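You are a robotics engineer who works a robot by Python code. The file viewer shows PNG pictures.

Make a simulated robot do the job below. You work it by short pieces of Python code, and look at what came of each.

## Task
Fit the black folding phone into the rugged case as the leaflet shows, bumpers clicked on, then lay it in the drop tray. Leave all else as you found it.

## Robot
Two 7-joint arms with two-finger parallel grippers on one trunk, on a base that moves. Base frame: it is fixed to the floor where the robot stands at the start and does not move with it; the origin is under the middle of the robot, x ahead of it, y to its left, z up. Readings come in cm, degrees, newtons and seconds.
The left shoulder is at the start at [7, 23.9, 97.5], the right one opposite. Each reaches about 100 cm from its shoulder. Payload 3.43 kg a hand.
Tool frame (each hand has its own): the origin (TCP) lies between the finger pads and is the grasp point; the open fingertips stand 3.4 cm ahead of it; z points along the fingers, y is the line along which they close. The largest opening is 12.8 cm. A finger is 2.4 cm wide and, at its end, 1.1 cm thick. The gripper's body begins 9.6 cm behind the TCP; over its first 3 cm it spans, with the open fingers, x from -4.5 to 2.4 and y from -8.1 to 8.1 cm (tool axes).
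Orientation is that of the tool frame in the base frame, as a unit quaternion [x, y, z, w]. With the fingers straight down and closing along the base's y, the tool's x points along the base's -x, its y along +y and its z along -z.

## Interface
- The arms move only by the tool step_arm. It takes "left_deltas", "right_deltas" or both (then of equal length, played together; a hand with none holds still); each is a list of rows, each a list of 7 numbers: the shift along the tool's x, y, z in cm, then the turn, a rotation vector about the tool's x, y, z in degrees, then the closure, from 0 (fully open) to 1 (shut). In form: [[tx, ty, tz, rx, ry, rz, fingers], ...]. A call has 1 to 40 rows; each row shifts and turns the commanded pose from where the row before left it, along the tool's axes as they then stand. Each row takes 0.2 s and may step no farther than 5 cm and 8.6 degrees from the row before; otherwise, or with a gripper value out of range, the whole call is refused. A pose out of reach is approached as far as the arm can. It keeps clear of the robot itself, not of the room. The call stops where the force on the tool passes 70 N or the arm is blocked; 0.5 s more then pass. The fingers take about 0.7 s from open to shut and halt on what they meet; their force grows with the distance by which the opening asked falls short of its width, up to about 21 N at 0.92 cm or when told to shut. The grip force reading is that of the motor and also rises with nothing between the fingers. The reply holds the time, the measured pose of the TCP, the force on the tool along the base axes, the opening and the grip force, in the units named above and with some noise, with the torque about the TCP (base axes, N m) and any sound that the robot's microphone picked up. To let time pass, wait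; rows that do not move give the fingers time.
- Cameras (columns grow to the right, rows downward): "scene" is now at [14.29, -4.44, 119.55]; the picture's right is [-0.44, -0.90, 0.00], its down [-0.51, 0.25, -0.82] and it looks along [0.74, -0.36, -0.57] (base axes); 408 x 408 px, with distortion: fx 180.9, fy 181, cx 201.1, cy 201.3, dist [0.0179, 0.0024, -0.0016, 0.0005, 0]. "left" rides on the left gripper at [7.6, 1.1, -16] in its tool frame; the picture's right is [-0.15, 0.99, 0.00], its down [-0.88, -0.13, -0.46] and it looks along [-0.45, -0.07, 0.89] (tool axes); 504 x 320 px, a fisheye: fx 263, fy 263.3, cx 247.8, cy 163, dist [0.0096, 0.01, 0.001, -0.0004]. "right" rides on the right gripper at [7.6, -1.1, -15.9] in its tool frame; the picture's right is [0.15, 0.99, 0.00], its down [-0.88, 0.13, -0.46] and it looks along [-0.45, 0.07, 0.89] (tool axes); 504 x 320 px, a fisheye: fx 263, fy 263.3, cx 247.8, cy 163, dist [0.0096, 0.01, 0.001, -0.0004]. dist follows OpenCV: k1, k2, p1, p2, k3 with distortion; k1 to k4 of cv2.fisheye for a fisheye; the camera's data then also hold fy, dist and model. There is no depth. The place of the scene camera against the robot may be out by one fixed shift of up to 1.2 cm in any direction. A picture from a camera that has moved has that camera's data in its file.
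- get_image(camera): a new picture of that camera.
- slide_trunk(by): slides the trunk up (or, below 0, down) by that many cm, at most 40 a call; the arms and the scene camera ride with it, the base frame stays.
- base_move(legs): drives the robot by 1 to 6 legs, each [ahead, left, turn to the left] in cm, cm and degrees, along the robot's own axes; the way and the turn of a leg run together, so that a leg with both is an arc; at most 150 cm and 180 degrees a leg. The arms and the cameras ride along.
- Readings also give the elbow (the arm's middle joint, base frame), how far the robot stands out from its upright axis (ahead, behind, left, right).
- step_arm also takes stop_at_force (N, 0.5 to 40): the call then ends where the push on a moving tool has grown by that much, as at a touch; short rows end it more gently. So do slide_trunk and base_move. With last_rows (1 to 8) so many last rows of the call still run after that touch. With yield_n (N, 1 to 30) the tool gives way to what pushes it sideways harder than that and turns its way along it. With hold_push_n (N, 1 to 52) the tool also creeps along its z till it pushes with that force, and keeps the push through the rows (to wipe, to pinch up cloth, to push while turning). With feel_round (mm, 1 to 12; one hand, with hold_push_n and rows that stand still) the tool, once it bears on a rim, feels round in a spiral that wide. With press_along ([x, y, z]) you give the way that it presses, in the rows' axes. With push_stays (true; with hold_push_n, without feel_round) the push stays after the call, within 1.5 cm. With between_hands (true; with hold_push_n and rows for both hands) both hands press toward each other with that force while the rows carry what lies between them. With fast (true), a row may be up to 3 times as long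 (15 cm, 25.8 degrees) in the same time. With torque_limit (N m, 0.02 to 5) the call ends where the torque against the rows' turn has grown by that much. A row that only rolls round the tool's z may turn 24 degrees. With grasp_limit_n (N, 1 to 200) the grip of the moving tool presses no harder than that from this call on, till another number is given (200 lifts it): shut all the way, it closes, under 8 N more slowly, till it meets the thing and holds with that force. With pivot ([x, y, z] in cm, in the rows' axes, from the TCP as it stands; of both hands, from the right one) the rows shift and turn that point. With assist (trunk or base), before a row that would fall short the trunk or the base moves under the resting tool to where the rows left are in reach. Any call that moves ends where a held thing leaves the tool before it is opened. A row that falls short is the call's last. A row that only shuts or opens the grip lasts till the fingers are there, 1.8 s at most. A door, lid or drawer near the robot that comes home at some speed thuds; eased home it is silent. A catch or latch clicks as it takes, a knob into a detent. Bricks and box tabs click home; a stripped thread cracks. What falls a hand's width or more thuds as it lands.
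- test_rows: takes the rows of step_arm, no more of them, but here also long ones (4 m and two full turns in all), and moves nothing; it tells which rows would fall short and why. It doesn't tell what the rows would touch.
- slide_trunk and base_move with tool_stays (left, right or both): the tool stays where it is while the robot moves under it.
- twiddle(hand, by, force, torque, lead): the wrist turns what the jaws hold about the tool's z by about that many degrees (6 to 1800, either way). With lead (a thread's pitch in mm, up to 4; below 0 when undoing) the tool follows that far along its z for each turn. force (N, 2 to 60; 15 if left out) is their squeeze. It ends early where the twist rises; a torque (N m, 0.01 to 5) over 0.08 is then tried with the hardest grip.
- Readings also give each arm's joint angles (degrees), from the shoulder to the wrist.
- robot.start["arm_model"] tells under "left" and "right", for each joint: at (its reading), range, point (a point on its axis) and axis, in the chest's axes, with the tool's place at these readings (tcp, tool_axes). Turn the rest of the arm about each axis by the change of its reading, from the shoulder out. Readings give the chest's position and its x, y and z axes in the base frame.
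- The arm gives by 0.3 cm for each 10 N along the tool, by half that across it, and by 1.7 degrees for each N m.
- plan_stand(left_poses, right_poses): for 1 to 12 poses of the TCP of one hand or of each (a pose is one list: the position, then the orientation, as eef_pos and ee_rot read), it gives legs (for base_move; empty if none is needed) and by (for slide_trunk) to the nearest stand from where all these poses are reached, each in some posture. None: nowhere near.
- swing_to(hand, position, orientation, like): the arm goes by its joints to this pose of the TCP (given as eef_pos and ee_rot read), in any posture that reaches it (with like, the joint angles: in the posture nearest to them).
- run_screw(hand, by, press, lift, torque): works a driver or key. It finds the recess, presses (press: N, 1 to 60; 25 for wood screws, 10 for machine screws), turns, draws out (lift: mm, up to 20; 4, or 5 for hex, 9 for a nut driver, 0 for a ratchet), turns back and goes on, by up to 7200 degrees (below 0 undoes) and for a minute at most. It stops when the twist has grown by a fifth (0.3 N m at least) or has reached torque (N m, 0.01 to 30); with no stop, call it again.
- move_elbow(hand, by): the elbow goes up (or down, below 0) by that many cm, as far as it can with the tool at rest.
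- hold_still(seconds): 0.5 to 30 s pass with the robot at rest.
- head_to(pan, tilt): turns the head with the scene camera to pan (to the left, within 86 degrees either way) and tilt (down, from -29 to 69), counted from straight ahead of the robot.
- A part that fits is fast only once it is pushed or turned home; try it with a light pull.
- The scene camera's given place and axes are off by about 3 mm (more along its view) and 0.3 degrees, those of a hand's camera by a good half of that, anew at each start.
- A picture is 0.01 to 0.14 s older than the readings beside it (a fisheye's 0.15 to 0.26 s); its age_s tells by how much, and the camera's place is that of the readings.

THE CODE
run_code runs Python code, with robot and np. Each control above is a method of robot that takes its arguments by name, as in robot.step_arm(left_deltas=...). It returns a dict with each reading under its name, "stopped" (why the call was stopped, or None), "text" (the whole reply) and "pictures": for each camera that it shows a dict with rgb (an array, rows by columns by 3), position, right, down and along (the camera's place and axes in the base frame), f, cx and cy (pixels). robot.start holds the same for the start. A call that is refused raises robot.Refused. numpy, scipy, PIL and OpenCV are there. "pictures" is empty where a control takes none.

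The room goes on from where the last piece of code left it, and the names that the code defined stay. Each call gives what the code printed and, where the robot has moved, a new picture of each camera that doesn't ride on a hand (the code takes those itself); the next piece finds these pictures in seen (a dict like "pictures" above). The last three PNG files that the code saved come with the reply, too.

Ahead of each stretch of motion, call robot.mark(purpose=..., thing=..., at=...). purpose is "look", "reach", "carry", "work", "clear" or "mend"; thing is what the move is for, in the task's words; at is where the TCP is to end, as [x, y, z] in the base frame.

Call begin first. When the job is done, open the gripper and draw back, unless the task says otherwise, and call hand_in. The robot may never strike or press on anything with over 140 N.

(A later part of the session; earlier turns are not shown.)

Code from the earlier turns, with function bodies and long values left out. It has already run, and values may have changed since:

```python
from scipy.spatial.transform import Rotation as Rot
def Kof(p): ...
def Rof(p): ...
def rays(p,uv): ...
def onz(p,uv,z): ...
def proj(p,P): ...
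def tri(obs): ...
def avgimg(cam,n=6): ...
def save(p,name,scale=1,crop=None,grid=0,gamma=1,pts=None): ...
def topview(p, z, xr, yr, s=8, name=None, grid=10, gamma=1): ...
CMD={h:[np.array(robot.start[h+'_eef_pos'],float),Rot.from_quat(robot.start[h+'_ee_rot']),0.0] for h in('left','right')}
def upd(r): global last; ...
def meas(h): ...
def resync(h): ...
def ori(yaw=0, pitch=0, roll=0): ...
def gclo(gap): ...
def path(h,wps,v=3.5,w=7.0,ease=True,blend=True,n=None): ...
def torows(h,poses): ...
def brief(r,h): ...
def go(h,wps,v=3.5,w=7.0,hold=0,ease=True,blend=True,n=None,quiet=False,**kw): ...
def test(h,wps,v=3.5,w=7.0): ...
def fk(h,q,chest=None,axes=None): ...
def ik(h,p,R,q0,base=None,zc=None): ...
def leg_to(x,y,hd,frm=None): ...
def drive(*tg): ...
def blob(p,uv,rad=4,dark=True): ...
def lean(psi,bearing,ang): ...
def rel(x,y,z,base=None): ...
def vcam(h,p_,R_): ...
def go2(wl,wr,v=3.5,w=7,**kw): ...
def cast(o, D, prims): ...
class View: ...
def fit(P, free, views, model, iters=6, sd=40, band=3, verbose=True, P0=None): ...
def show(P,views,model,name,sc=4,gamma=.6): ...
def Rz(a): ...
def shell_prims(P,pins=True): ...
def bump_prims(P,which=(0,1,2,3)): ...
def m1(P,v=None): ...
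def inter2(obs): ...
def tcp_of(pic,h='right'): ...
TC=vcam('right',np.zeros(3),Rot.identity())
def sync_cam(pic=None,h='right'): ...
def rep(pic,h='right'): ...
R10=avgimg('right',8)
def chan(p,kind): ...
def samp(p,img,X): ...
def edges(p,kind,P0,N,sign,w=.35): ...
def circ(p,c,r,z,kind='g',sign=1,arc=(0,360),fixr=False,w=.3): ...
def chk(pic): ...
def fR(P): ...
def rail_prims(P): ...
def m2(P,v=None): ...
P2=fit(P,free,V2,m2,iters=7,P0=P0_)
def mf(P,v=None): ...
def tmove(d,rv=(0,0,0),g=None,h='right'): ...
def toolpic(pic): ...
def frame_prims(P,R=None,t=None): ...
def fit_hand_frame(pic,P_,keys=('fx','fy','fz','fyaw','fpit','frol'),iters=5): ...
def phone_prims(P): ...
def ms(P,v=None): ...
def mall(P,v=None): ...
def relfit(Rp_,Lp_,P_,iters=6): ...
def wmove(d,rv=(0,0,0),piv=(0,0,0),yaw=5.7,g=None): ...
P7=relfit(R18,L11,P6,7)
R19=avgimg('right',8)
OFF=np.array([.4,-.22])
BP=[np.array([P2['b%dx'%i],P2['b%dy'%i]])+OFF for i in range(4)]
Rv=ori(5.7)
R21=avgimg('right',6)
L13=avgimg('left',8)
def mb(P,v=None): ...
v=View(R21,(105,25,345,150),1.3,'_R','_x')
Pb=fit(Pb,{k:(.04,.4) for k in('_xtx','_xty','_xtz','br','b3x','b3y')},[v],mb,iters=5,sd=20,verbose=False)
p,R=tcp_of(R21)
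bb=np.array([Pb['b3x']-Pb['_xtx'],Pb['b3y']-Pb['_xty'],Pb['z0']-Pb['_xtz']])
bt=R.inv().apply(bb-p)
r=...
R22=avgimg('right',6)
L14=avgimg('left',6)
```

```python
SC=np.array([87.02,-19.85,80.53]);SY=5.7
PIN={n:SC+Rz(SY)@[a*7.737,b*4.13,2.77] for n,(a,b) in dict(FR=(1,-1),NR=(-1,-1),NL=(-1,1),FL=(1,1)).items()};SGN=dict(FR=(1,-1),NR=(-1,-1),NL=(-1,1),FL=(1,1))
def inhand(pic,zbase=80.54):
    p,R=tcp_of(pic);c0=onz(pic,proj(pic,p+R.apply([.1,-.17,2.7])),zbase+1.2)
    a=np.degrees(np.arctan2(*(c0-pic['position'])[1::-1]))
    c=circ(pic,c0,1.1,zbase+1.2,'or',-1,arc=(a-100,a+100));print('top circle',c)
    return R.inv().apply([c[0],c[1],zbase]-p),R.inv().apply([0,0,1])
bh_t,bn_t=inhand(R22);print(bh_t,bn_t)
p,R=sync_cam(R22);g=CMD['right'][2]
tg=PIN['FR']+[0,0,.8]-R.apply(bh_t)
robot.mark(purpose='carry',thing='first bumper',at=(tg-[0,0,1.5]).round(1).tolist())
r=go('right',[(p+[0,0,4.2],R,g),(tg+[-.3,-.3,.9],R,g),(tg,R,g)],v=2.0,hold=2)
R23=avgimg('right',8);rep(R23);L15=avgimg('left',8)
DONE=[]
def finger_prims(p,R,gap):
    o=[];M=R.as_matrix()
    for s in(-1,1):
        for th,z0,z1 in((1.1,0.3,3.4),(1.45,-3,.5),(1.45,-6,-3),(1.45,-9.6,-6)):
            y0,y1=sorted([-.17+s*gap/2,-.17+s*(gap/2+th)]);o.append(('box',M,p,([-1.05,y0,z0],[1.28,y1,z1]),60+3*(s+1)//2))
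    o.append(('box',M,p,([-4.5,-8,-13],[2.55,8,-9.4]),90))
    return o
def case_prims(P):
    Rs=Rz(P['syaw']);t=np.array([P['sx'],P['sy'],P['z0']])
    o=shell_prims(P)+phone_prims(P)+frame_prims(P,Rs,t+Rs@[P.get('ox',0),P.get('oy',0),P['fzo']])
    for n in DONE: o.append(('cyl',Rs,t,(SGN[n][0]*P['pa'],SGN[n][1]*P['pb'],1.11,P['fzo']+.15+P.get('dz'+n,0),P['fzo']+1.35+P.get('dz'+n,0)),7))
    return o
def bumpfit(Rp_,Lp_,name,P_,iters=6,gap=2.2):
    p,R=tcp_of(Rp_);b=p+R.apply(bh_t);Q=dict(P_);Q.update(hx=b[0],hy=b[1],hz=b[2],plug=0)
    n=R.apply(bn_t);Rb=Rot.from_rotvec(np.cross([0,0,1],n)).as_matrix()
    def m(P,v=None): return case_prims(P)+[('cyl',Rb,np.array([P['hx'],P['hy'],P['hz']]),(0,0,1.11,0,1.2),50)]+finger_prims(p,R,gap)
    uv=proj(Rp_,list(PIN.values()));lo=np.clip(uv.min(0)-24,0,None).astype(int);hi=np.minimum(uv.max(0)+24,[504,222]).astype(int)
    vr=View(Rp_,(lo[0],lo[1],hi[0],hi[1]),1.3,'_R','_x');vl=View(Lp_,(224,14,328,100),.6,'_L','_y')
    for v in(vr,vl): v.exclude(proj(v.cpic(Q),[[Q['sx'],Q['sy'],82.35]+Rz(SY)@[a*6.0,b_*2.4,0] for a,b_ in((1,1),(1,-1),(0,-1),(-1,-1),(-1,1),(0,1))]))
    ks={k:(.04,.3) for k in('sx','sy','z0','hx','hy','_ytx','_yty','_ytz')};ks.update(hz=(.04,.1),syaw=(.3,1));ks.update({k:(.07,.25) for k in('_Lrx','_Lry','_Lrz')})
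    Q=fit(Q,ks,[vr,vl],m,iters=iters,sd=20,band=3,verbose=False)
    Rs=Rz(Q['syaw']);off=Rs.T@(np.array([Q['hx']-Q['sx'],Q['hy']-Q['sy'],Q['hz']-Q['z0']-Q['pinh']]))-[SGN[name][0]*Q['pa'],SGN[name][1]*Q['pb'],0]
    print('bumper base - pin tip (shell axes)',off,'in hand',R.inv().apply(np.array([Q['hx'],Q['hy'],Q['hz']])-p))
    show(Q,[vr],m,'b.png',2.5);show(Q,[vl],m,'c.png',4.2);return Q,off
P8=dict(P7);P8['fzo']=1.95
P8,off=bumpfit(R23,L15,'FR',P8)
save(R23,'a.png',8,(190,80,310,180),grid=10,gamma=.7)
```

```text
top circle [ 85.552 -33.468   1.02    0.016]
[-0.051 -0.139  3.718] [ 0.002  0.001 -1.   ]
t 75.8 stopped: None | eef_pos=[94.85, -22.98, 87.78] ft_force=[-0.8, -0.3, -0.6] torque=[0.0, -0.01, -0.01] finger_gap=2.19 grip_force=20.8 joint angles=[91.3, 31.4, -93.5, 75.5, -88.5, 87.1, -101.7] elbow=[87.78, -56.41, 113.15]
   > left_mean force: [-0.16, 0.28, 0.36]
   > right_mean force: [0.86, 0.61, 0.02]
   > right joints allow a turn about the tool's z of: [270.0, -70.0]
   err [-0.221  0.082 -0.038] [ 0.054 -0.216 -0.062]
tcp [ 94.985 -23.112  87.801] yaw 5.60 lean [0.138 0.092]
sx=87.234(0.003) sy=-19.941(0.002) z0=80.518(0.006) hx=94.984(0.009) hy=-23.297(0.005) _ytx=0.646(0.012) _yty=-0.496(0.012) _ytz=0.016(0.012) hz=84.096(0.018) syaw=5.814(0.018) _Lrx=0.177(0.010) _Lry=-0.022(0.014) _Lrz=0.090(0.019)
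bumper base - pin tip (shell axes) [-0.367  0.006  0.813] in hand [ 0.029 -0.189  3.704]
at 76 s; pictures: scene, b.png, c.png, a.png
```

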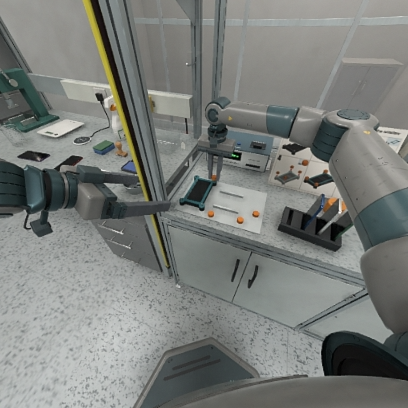

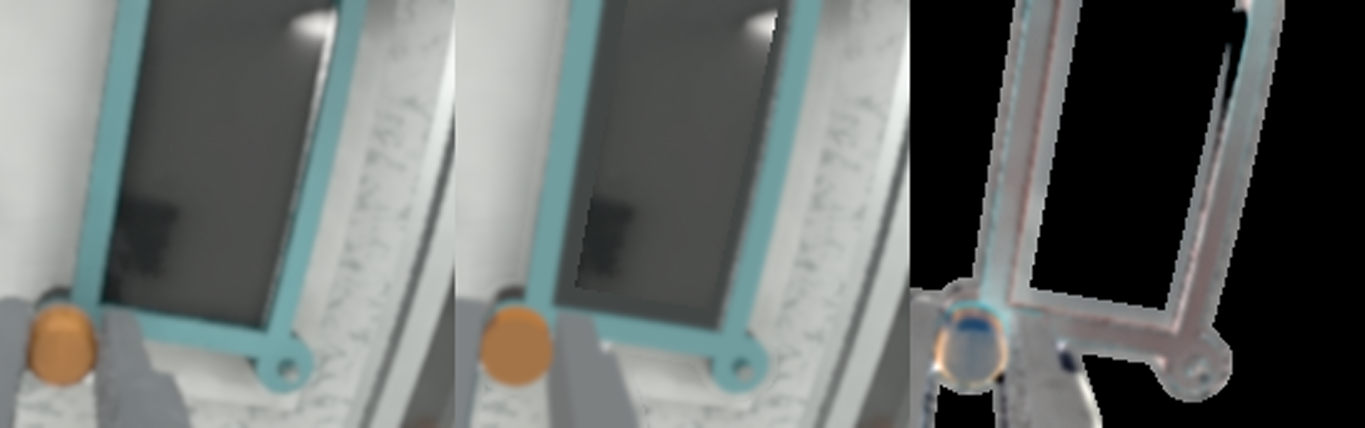

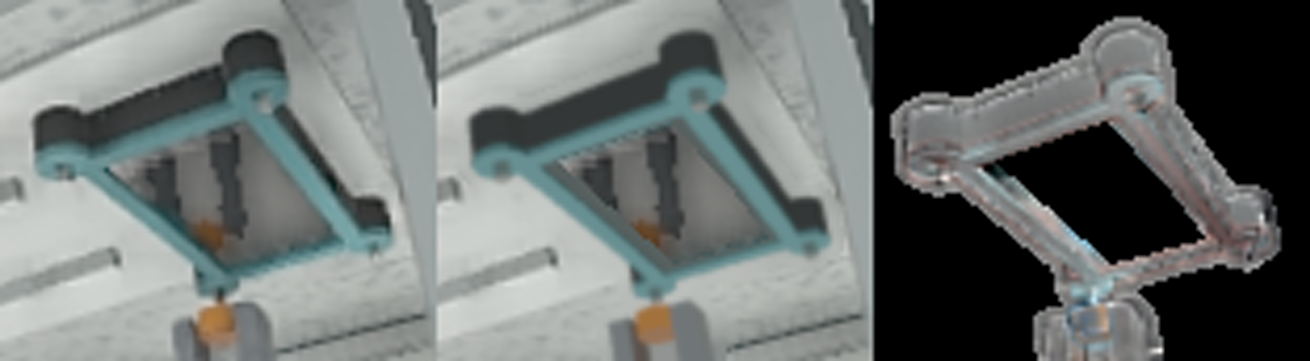

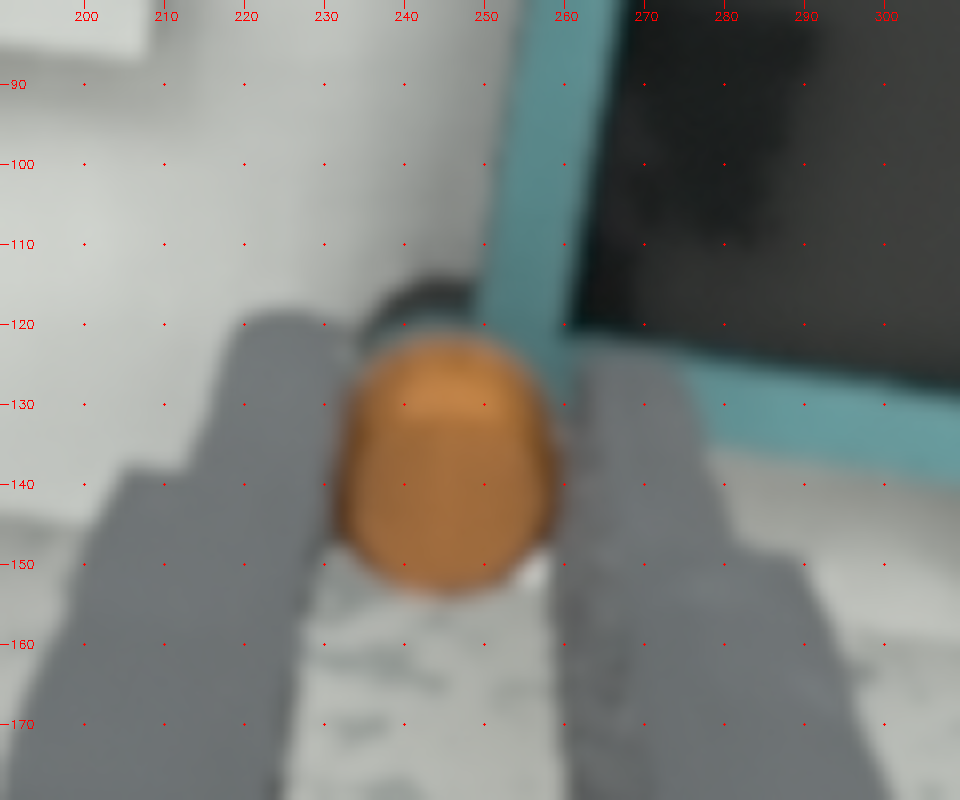

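```python
bh_t=np.array([.03,-.185,3.71])
r=go('right',[wmove([-off[0],-off[1],-off[2]+.2])],n=2,hold=2)
R24=avgimg('right',8);rep(R24);L16=avgimg('left',8)
P8,off=bumpfit(R24,L16,'FR',P8)
save(R24,'a.png',8,(190,80,310,180),grid=10,gamma=.7)
```

```text
t 76.9 stopped: None | eef_pos=[95.28, -22.89, 87.27] ft_force=[-0.6, 0.2, 0.5] torque=[-0.03, 0.03, 0.02] finger_gap=2.19 grip_force=20.8 joint angles=[90.8, 31.2, -93.6, 74.5, -88.7, 86.7, -102.4] elbow=[87.98, -56.18, 112.72]
   > left_mean force: [-0.08, 0.1, 0.0]
   > right_mean force: [-0.14, 0.0, 0.4]
   > right joints allow a turn about the tool's z of: [270.0, -60.0]
   err [-0.157  0.141  0.064] [ 0.054 -0.216 -0.062]
tcp [ 95.196 -22.954  87.301] yaw 5.68 lean [0.043 0.156]
sx=87.055(0.003) sy=-19.944(0.002) z0=80.598(0.006) hx=95.186(0.009) hy=-23.126(0.005) _ytx=0.421(0.012) _yty=-0.677(0.011) _ytz=0.073(0.012) hz=83.597(0.018) syaw=6.104(0.019) _Lrx=0.156(0.011) _Lry=0.172(0.014) _Lrz=0.125(0.018)
bumper base - pin tip (shell axes) [0.009 0.101 0.233] in hand [ 0.031 -0.18   3.703]
at 77 s; pictures: scene, b.png, c.png, a.png
```

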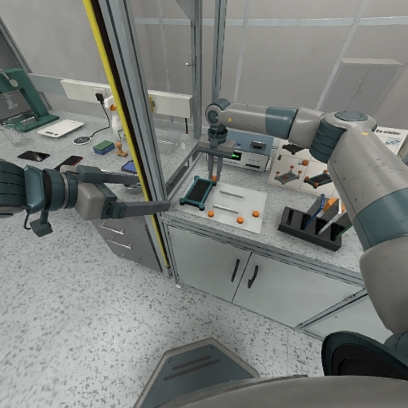

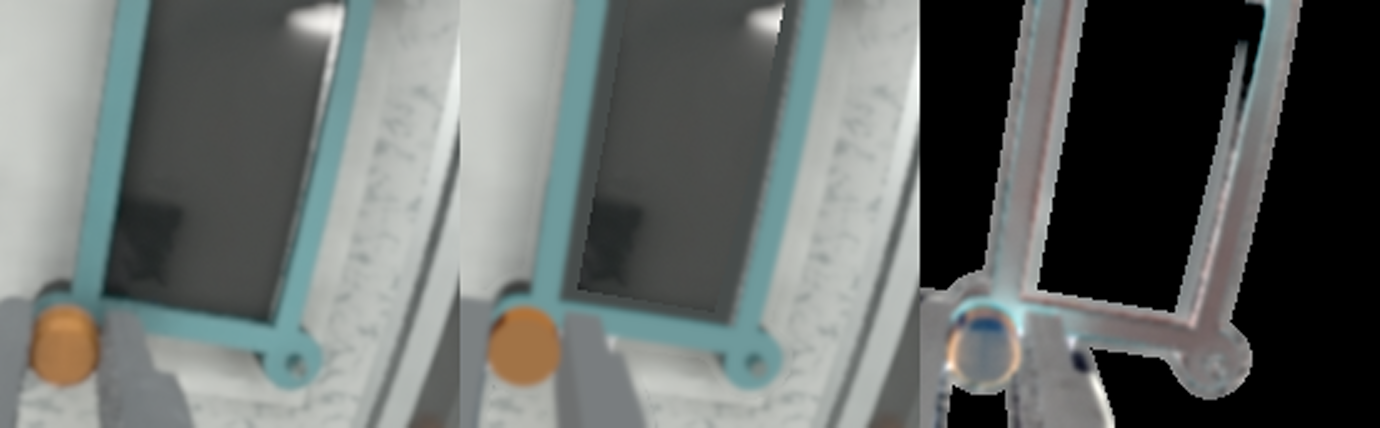

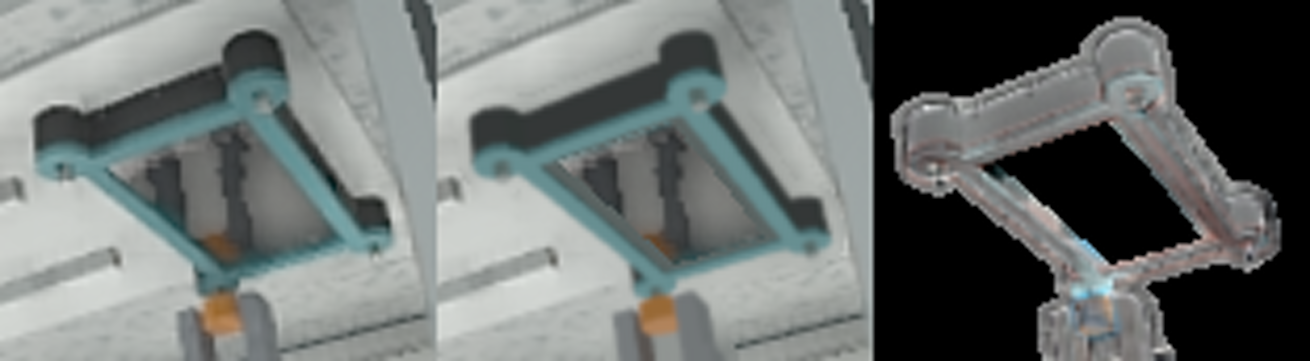

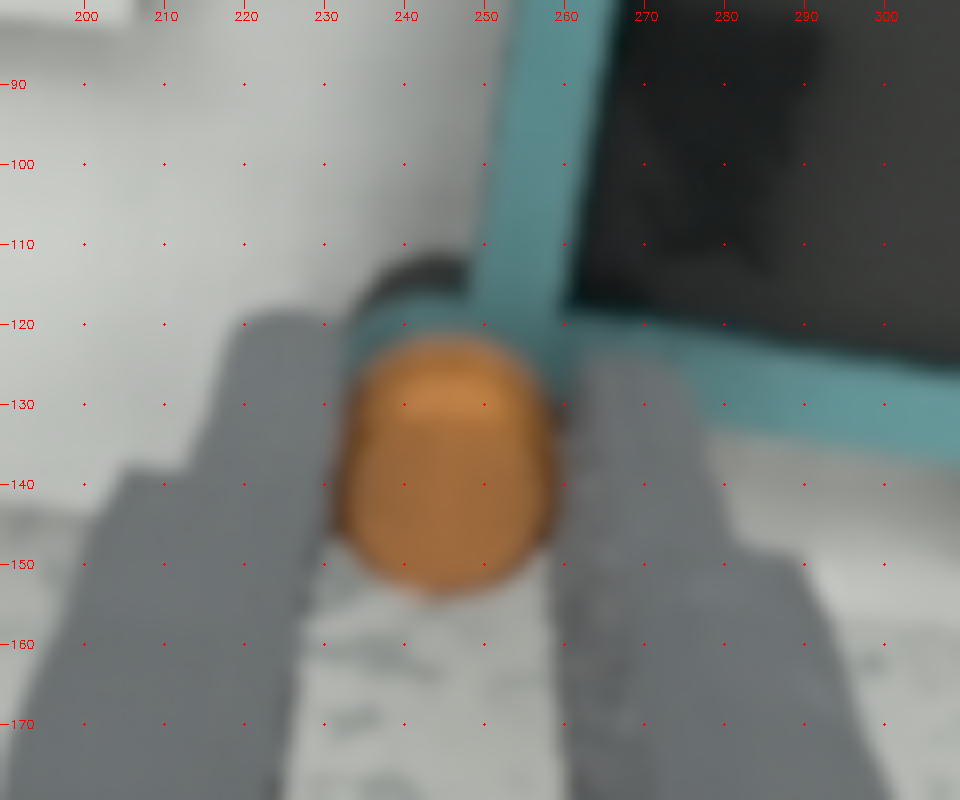

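```python
robot.mark(purpose='work',thing='first bumper',at=[95.2,-23.0,86.4])
w1=wmove([-off[0],-off[1],-0.15]);w2=wmove([-off[0],-off[1],-1.15])
r=go('right',[w1,w2],v=.13,ease=False,blend=False,stop_at_force=6)
R25=avgimg('right',8);rep(R25);L17=avgimg('left',8)
P9,off=bumpfit(R25,L17,'FR',P8)
save(R25,'a.png',8,(190,80,310,180),grid=10,gamma=.7)
```

```text
t 79.5 stopped: stopped in row 10 (right hand): the force on the tool changed by as much as was asked; the commanded pose now lies on the row's line, as far along as the tool got | eef_pos=[95.24, -22.98, 86.55] ft_force=[-0.1, 2.0, -0.5] torque=[0.07, 0.02, 0.01] finger_gap=2.19 grip_force=20.7 joint angles=[90.9, 31.4, -95.1, 75.0, -88.3, 85.2, -102.2] elbow=[88.02, -56.32, 112.9]
   > right joints allow a turn about the tool's z of: [270.0, -60.0]
   > heard: snap
   > stopped in row 10 (right hand): the force on the tool changed by as much as was asked; the commanded pose now lies on the row's line, as far along as the tool got
   err [-0.198  0.153  0.494] [ 0.168 -0.21  -0.062]
tcp [ 95.204 -23.198  86.572] yaw 5.61 lean [0.098 0.282]
sx=87.151(0.003) sy=-20.053(0.002) z0=80.536(0.006) hx=95.215(0.009) hy=-23.351(0.005) _ytx=0.522(0.012) _yty=-0.760(0.012) _ytz=-0.069(0.013) hz=82.786(0.020) syaw=5.906(0.019) _Lrx=0.101(0.012) _Lry=0.161(0.013) _Lrz=0.143(0.019)
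bumper base - pin tip (shell axes) [-0.056  0.019 -0.516] in hand [ 0.012 -0.171  3.785]
at 79 s; pictures: scene, b.png, c.png, a.png
```

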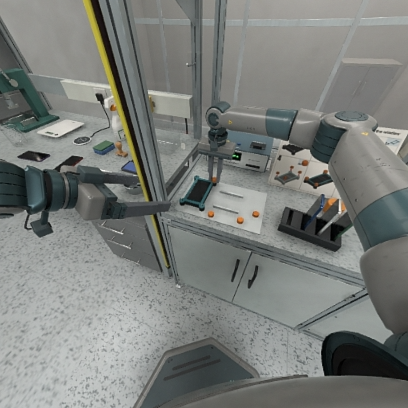

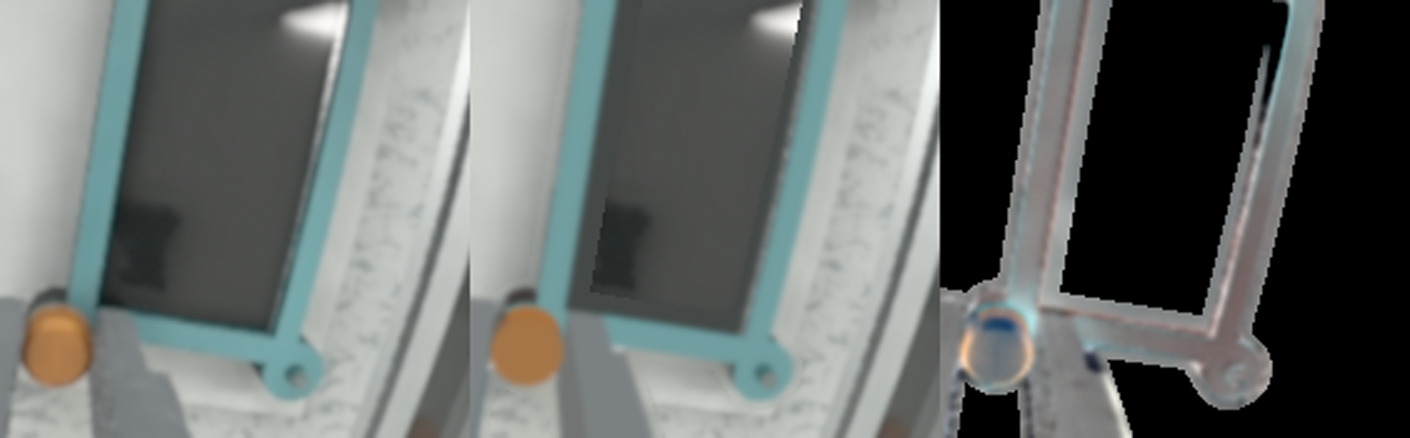

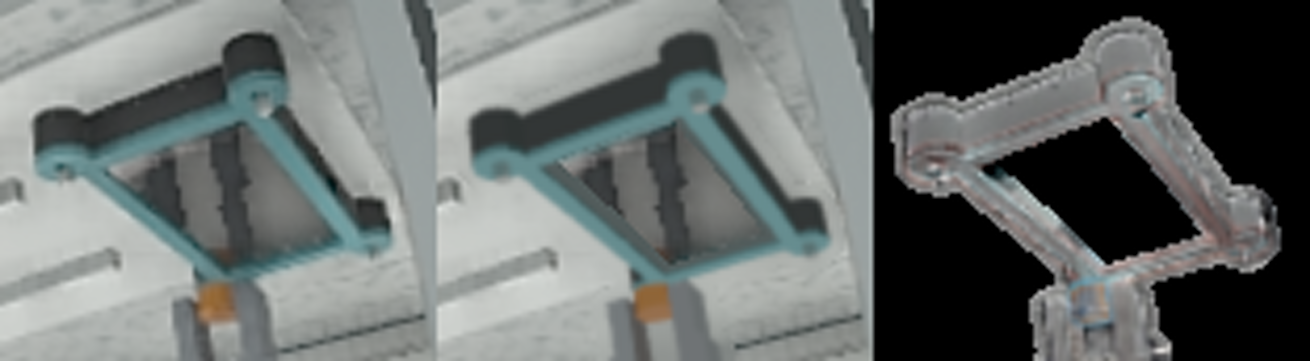

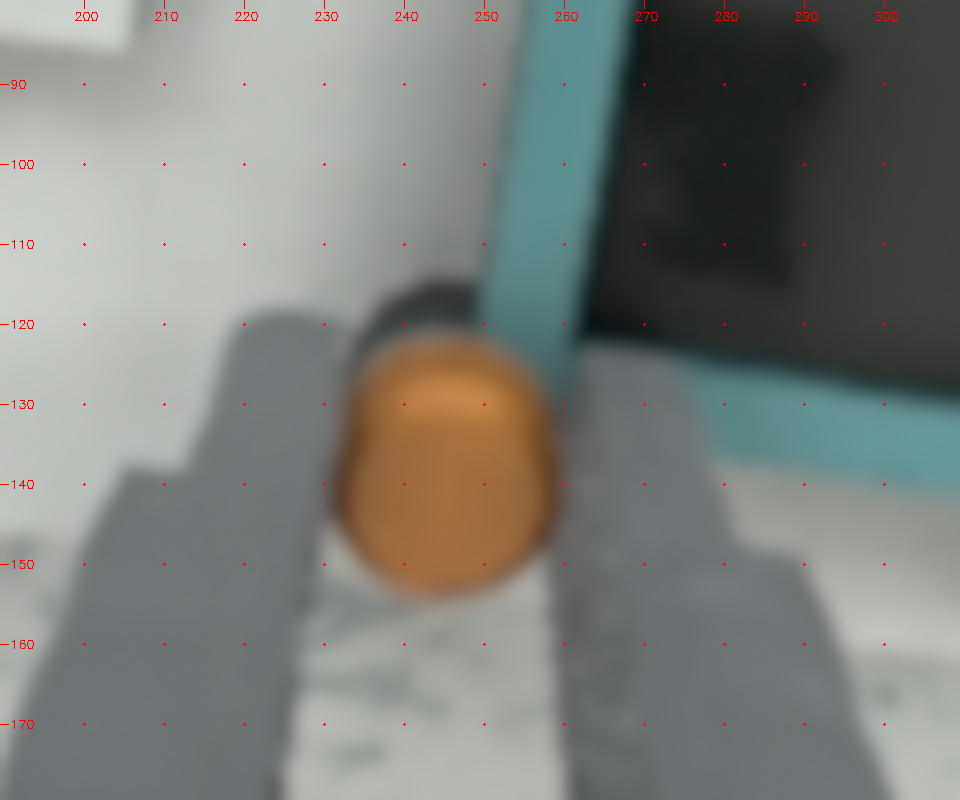

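```python
r=go('right',[wmove([0,0,-.8])],v=.2,ease=False,stop_at_force=14)
R26=avgimg('right',6);rep(R26);L18=avgimg('left',8)
_,off1=bumpfit(R26,L18,'FR',P9,4)
r=go('right',[wmove([0,0,.35])],n=2,hold=3,ease=False)
R27=avgimg('right',6);rep(R27);L19=avgimg('left',8)
def side(ps,crop,name,sc,gamma=.7): save(np.concatenate([q['rgb'][crop[1]:crop[3],crop[0]:crop[2]] for q in ps],1),name,sc,gamma=gamma)
side([R25,R26,R27],(220,100,280,165),'a.png',7);side([L17,L18,L19],(255,55,322,100),'b.png',7)
```

```text
t 80.5 stopped: None | eef_pos=[95.24, -22.99, 86.54] ft_force=[-2.8, 0.3, 13.9] torque=[0.03, 0.06, 0.04] finger_gap=2.19 grip_force=20.0 joint angles=[90.7, 31.3, -95.0, 74.7, -88.4, 85.1, -102.4] elbow=[87.82, -56.22, 112.71]
   > right joints allow a turn about the tool's z of: [270.0, -60.0]
   err [ 0.   -0.01  0.79] [ 0.234 -0.103  0.114]
tcp [ 95.2   -23.205  86.567] yaw 5.59 lean [0.192 0.372]
sx=87.152(0.003) sy=-20.062(0.002) z0=80.550(0.006) hx=95.186(0.009) hy=-23.364(0.006) _ytx=0.455(0.011) _yty=-0.793(0.011) _ytz=0.005(0.013) hz=82.857(0.021) syaw=5.945(0.018) _Lrx=0.155(0.012) _Lry=0.208(0.013) _Lrz=0.174(0.018)
bumper base - pin tip (shell axes) [-0.088  0.013 -0.459] in hand [ 0.044 -0.18   3.709]
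t 81.6 stopped: None | eef_pos=[95.24, -22.99, 86.54] ft_force=[-1.6, 1.4, 9.2] torque=[0.07, 0.05, 0.01] finger_gap=2.19 grip_force=20.0 joint angles=[90.8, 31.5, -95.0, 74.9, -88.4, 85.1, -102.4] elbow=[87.97, -56.58, 113.02]
   > left_mean force: [-0.13, -0.12, 0.29]
   > right_mean force: [-1.56, 1.12, 9.74]
   > right joints allow a turn about the tool's z of: [270.0, -60.0]
   err [ 0.   -0.01  0.44] [ 0.234 -0.103  0.114]
tcp [ 95.242 -22.999  86.564] yaw 5.73 lean [0.141 0.475]
at 82 s; pictures: scene, c.png, a.png, b.png
```

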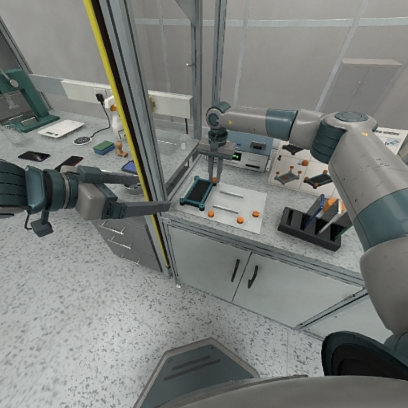

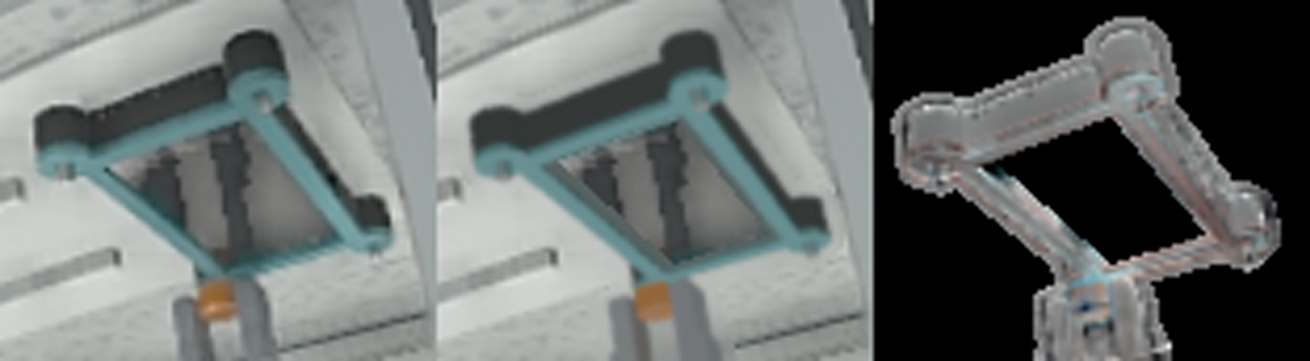

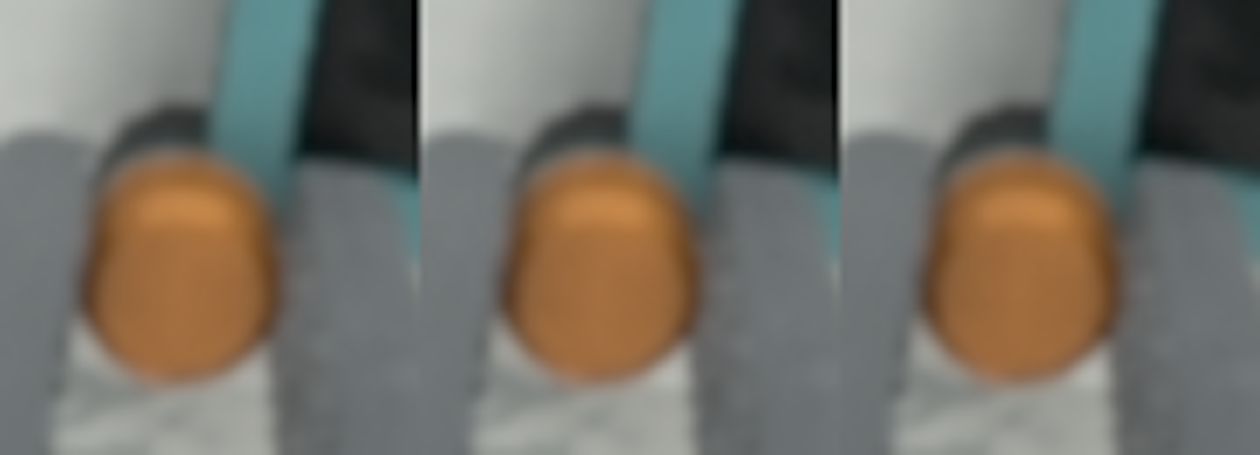

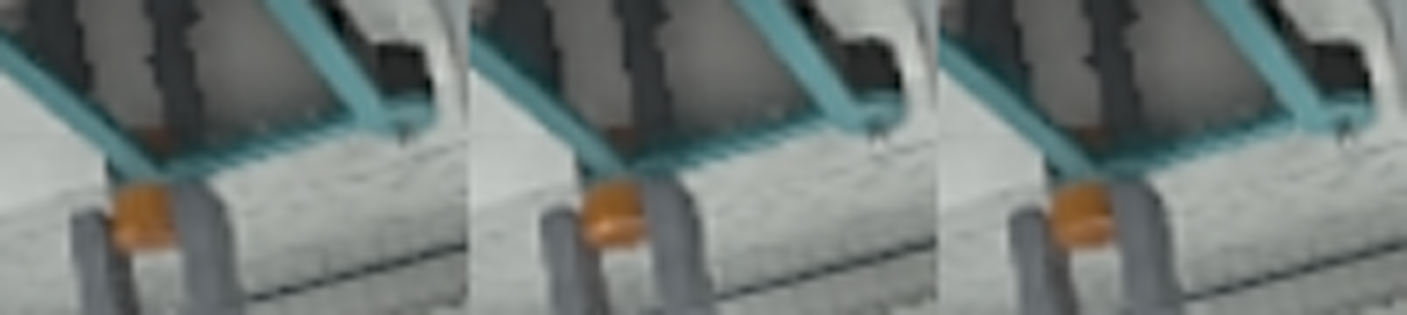

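```python
r=go('right',[wmove([0,0,.85])],n=3,hold=3,ease=False)
R28=avgimg('right',6);rep(R28);L20=avgimg('left',8)
side([R27,R28],(220,100,300,165),'a.png',7);side([L19,L20],(225,15,322,100),'b.png',7)
```

```text
t 82.9 stopped: None | eef_pos=[95.32, -23.18, 86.8] ft_force=[-0.7, -0.5, -2.1] torque=[-0.02, -0.04, -0.04] finger_gap=2.19 grip_force=20.4 joint angles=[91.1, 31.5, -95.0, 75.1, -88.3, 85.6, -102.1] elbow=[87.82, -56.54, 112.89]
   > left_mean force: [-0.08, 0.11, 0.11]
   > right_mean force: [-1.17, 0.36, -2.31]
   > right joints allow a turn about the tool's z of: [270.0, -60.0]
   err [ 0.08 -0.2  -0.15] [-0.  0.  0.]
tcp [ 95.192 -23.105  86.932] yaw 5.64 lean [0.202 0.171]
at 83 s; pictures: scene, a.png, b.png
```

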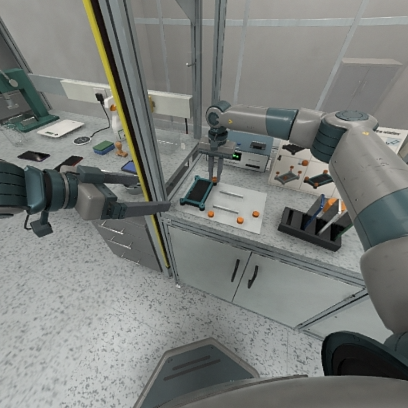

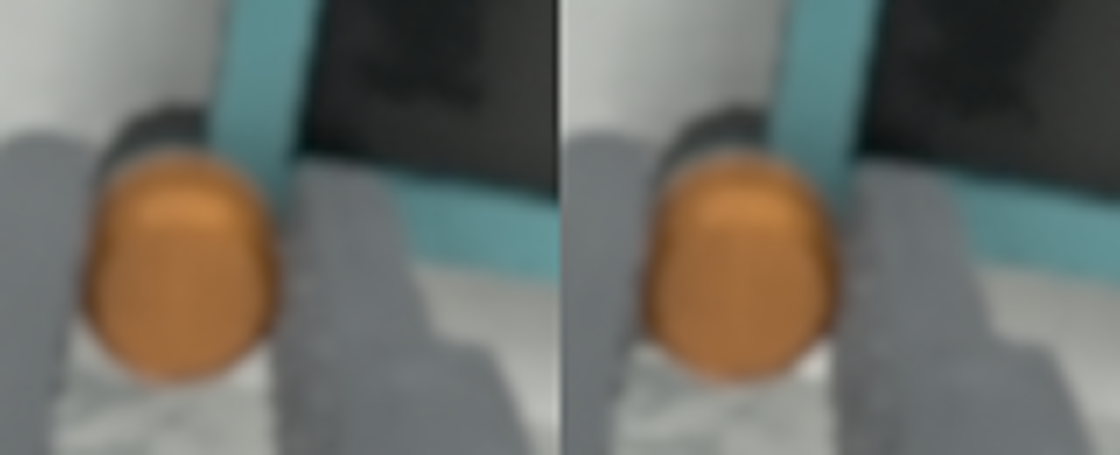

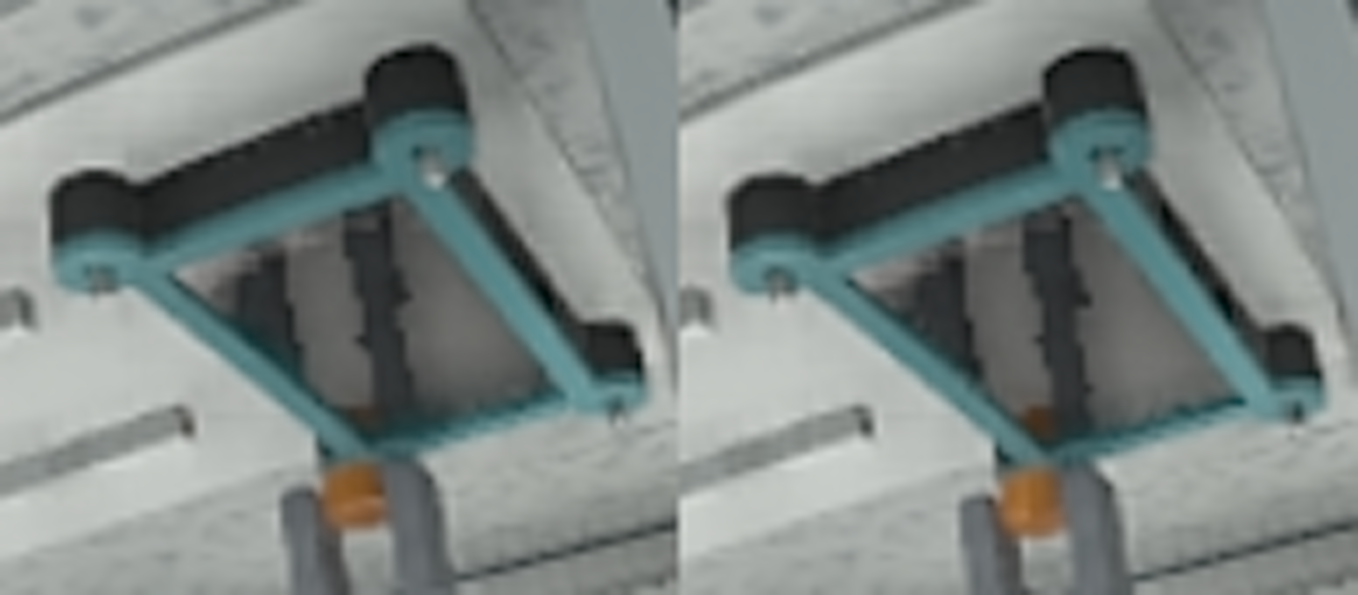

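```python
robot.mark(purpose='clear',thing='first bumper',at=[95.2,-23.0,89])
r=go('right',[wmove([0,0,-.42])],n=1,quiet=True)
r=go('right',[(None,None,gclo(3.7))],n=2,hold=1,quiet=True)
DONE.append('FR')
p,R,g=CMD['right']
b=np.array([P2['b2x']+.2,P2['b2y']-.3])
robot.mark(purpose='reach',thing='second bumper',at=[*b.round(1),84.3])
r=go('right',[(p+[0,0,2.8],R,g),([*(b+[.7,1.7]),88.2],Rv,g),([*b,86.2],Rv,g)],v=2.6,hold=2)
R29=avgimg('right',6);rep(R29);L21=avgimg('left',8)
def find_bumper(pic,b0,gap,z0=80.54):
    p,R=tcp_of(pic)
    def m(P,v=None): return [('cyl',np.eye(3),np.array([P['hx'],P['hy'],z0]),(0,0,1.13,0,1.2),50)]+finger_prims(p,R,gap)
    uv=proj(pic,[*b0,z0+.6]);o=chan(pic,'or');yy,xx=np.mgrid[0:320,0:504];mk=(o>45)&(np.hypot(xx-uv[0],yy-uv[1])<26)
    c=onz(pic,(xx[mk].mean(),yy[mk].mean()),z0+.6);u,v_=uv.astype(int)
    v=View(pic,(u-28,v_-28,u+28,v_+28),1.3,'_R','_x')
    Q=fit(dict(hx=c[0],hy=c[1]),dict(hx=(.04,.4),hy=(.04,.4)),[v],m,iters=4,sd=20,verbose=False)
    bb=np.array([Q['hx'],Q['hy'],z0]);print('centroid',c,'in tool',R.inv().apply(bb-p));return bb,R.inv().apply(bb-p)
bb,bt=find_bumper(R29,b,r['right_finger_gap'])
save(R29,'a.png',4,(130,0,400,235),grid=10,gamma=.8);save(L21,'b.png',10,(220,10,330,100),grid=10,gamma=.6)
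```

```text
t 87.4 stopped: None | eef_pos=[85.98, -44.21, 86.18] ft_force=[0.3, -0.4, 0.0] torque=[0.02, 0.0, -0.01] finger_gap=3.55 grip_force=0.1 joint angles=[91.7, 60.6, -96.3, 118.6, -91.9, 85.4, -88.0] elbow=[87.05, -77.94, 112.95]
   > left_mean force: [0.19, -0.21, 0.53]
   > right_mean force: [-0.56, 0.0, 0.32]
   > right joints allow a turn about the tool's z of: [260.0, -80.0]
   err [ 0.051 -0.097 -0.02 ] [-0.109 -0.12   0.374]
tcp [ 86.076 -44.294  86.155] yaw 6.10 lean [ 0.235 -0.182]
hx=85.942(0.005) hy=-44.181(0.004)
centroid [ 85.993 -44.176  81.14 ] in tool [0.142 0.147 5.614]
at 87 s; pictures: scene, a.png, b.png
```

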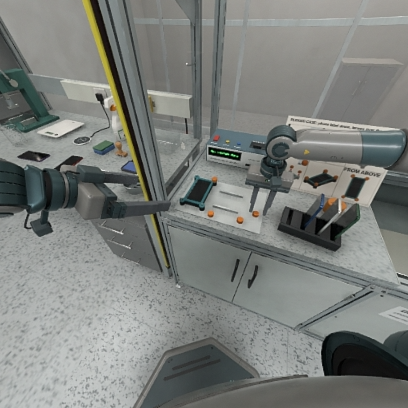

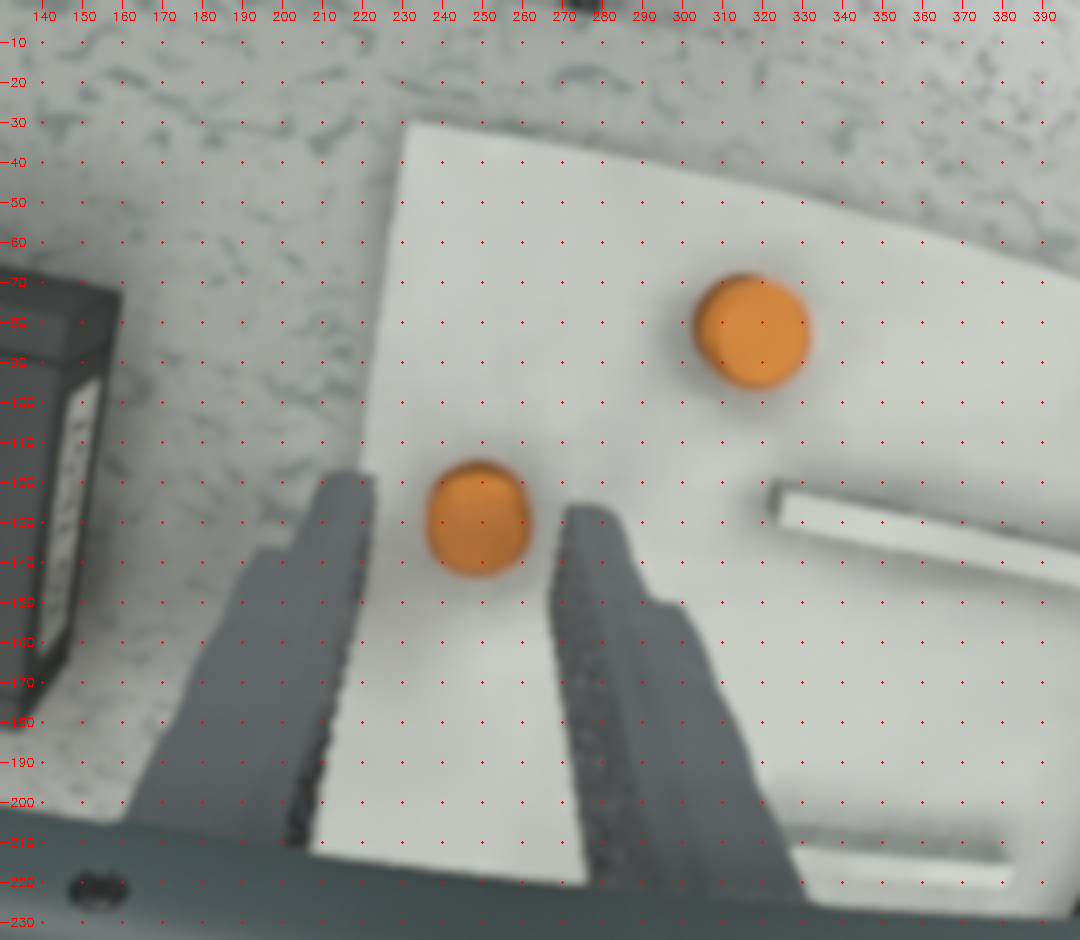

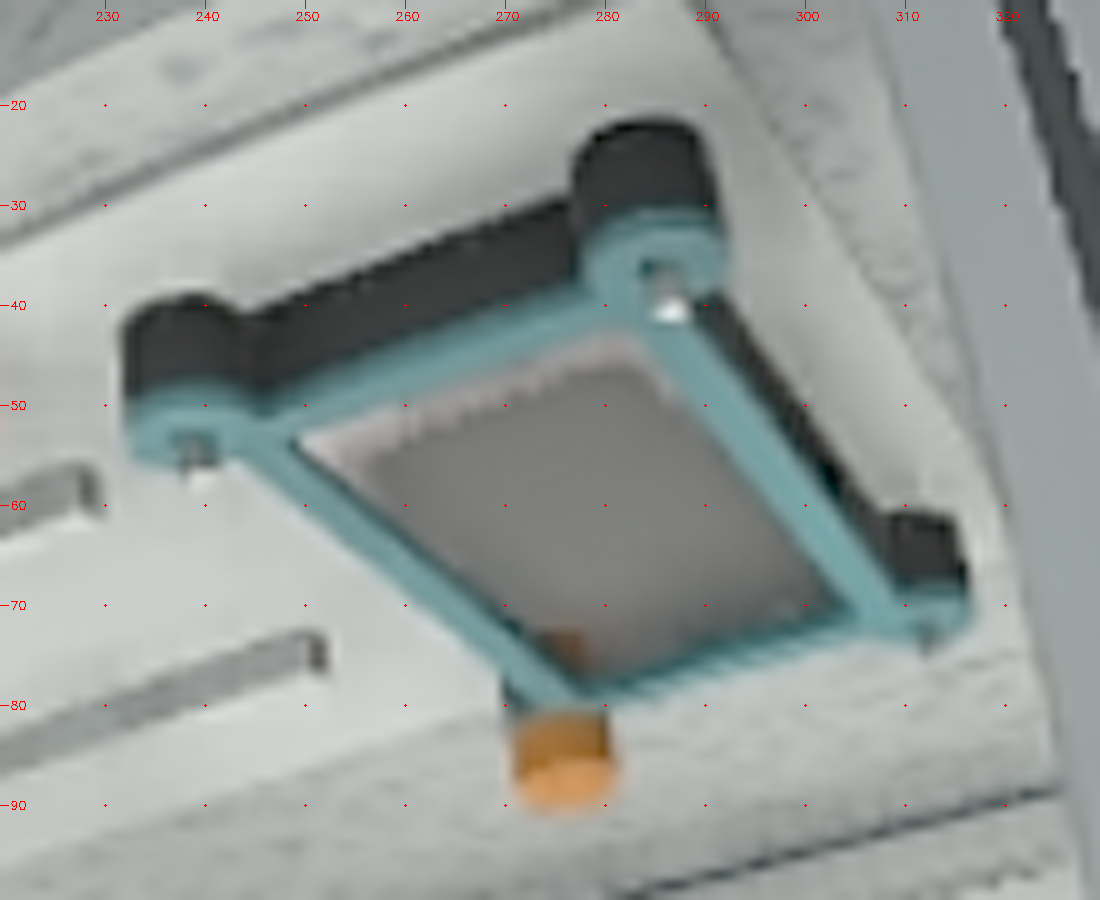

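```python
r=go('right',[tmove([bt[0]-.1,bt[1]+.17,0.8],g=gclo(3.5)),tmove([bt[0]-.1,bt[1]+.17,bt[2]-3.78],g=gclo(3.3))],v=.5,ease=False,blend=False,stop_at_force=4,quiet=True)
assert not r['stopped'],r['text']
r=go('right',[(None,None,gclo(0.9))],n=4,hold=1,ease=False)
assert 2.0<r['right_finger_gap']<2.35
R30=avgimg('right',6);rep(R30);p,R=sync_cam(R30);g=CMD['right'][2]
bb,bh_t=find_bumper(R30,bb[:2],2.2);bn_t=R.inv().apply([0,0,1])
tg=PIN['NR']+[-.05,-.1,.6]-R.apply(bh_t)
robot.mark(purpose='carry',thing='second bumper',at=(tg-[0,0,1.1]).round(1).tolist())
r=go('right',[(p+[0,0,4.0],R,g),(tg+[.15,-.4,.9],R,g),(tg,R,g)],v=2.4,hold=2)
R31=avgimg('right',8);rep(R31);L22=avgimg('left',8)
P8.update(sx=86.95,sy=-19.9,_ytx=.35,_yty=-.55,dzFR=.15)
P8,off=bumpfit(R31,L22,'NR',P8,8)
```

```text
t 90.5 stopped: None | eef_pos=[86.01, -43.95, 84.41] ft_force=[0.5, -0.4, -0.5] torque=[0.01, -0.01, -0.01] finger_gap=2.21 grip_force=20.6 joint angles=[89.8, 60.0, -96.8, 117.9, -93.3, 84.0, -88.0] elbow=[86.9, -77.64, 111.9]
   > left_mean force: [-0.14, -0.15, 0.03]
   > right_mean force: [0.06, 0.06, -0.03]
   > right joints allow a turn about the tool's z of: [260.0, -80.0]
   err [ 0.154 -0.148  0.044] [-0.234  0.103  0.488]
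tcp [ 85.915 -44.047  84.352] yaw 6.13 lean [-0.124 -0.386]
hx=85.858(0.004) hy=-44.244(0.004)
centroid [ 85.881 -44.197  81.14 ] in tool [ 0.066 -0.166  3.813]
t 93.4 stopped: None | eef_pos=[80.0, -24.42, 87.83] ft_force=[-0.3, -0.4, -0.3] torque=[-0.01, -0.01, 0.0] finger_gap=2.21 grip_force=20.2 joint angles=[92.4, 32.8, -94.7, 102.9, -89.0, 86.0, -76.2] elbow=[87.87, -57.44, 113.84]
   > left_mean force: [0.02, -0.21, 0.03]
   > right_mean force: [0.13, 0.34, -0.21]
   > right joints allow a turn about the tool's z of: [250.0, -90.0]
   err [0.262 0.211 0.118] [ 0.501 -0.118 -0.053]
tcp [ 79.885 -24.445  87.801] yaw 6.17 lean [-0.011  0.07 ]
sx=87.078(0.003) sy=-19.790(0.003) z0=80.350(0.008) hx=79.876(0.008) hy=-24.640(0.005) _ytx=0.442(0.009) _yty=-0.498(0.010) _ytz=-0.285(0.012) hz=83.955(0.014) syaw=5.813(0.021) _Lrx=0.160(0.011) _Lry=0.235(0.013) _Lrz=0.269(0.016)
bumper base - pin tip (shell axes) [0.081 0.034 0.84 ] in hand [ 0.03  -0.198  3.845]
at 93 s; pictures: scene, b.png, c.png
```

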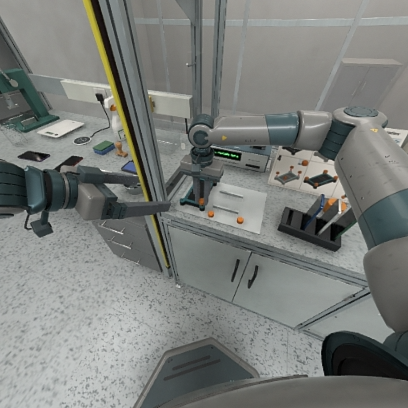

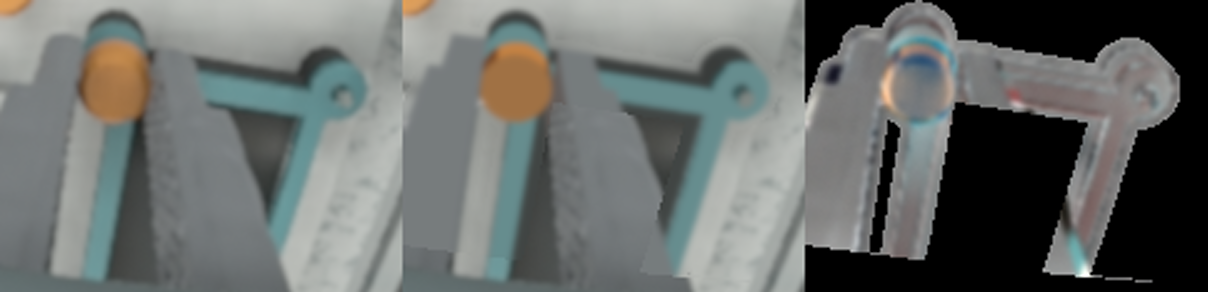

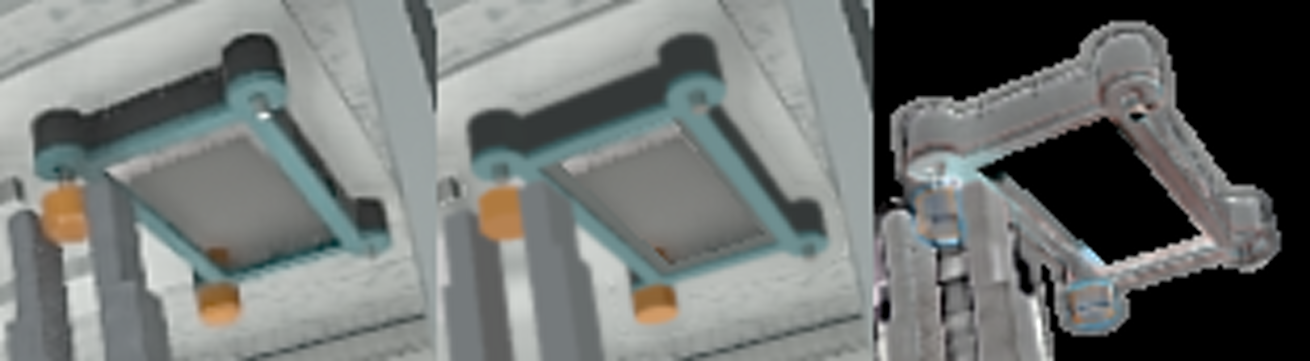

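```python
def seat(name,label):
    global P8,off
    r=go('right',[wmove([-off[0],-off[1],-off[2]+.25])],n=2,hold=1,quiet=True)
    Ra=avgimg('right',6);rep(Ra);La=avgimg('left',8)
    P8,off=bumpfit(Ra,La,name,P8)
    if np.hypot(*off[:2])>.22: print('not centred');return None
    robot.mark(purpose='work',thing=label,at=(CMD['right'][0]-[0,0,off[2]+.5]).round(1).tolist())
    w1=wmove([-off[0],-off[1],-0.15]);w2=wmove([-off[0],-off[1],-off[2]-.5-.75])
    r=go('right',[w1,w2],v=.16,ease=False,blend=False,stop_at_force=16)
    Rb=avgimg('right',6);rep(Rb);Lb=avgimg('left',8)
    _,o=bumpfit(Rb,Lb,name,P8)
    return r,Rb,Lb,o
res=seat('NR','second bumper')
```

```text
tcp [ 79.646 -24.514  87.22 ] yaw 6.12 lean [-0.012  0.058]
sx=87.002(0.003) sy=-19.903(0.003) z0=80.288(0.009) hx=79.644(0.008) hy=-24.721(0.005) _ytx=0.391(0.010) _yty=-0.562(0.009) _ytz=-0.309(0.012) hz=83.369(0.015) syaw=5.750(0.021) _Lrx=0.174(0.010) _Lry=0.109(0.012) _Lrz=0.289(0.015)
bumper base - pin tip (shell axes) [-0.066  0.073  0.316] in hand [ 0.023 -0.21   3.851]
t 96.7 stopped: None | eef_pos=[79.86, -24.57, 86.21] ft_force=[-0.5, -1.3, 13.2] torque=[-0.04, -0.01, 0.02] finger_gap=2.26 grip_force=20.7 joint angles=[90.9, 33.0, -95.2, 103.0, -90.6, 84.9, -76.2] elbow=[87.86, -57.64, 113.11]
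   > right joints allow a turn about the tool's z of: [240.0, -90.0]
   > heard: snap
   err [0.127 0.168 0.654] [ 0.621 -0.225  0.061]
tcp [ 79.841 -24.58   86.419] yaw 6.24 lean [0.089 0.233]
sx=87.158(0.003) sy=-19.865(0.003) z0=80.530(0.007) hx=79.909(0.008) hy=-24.755(0.005) _ytx=0.640(0.010) _yty=-0.753(0.010) _ytz=-0.173(0.013) hz=82.770(0.017) syaw=5.808(0.021) _Lrx=-0.066(0.012) _Lry=0.229(0.013) _Lrz=0.230(0.016)
bumper base - pin tip (shell axes) [ 0.03  -0.002 -0.526] in hand [-0.041 -0.196  3.649]
at 97 s; pictures: scene, b.png, c.png
```

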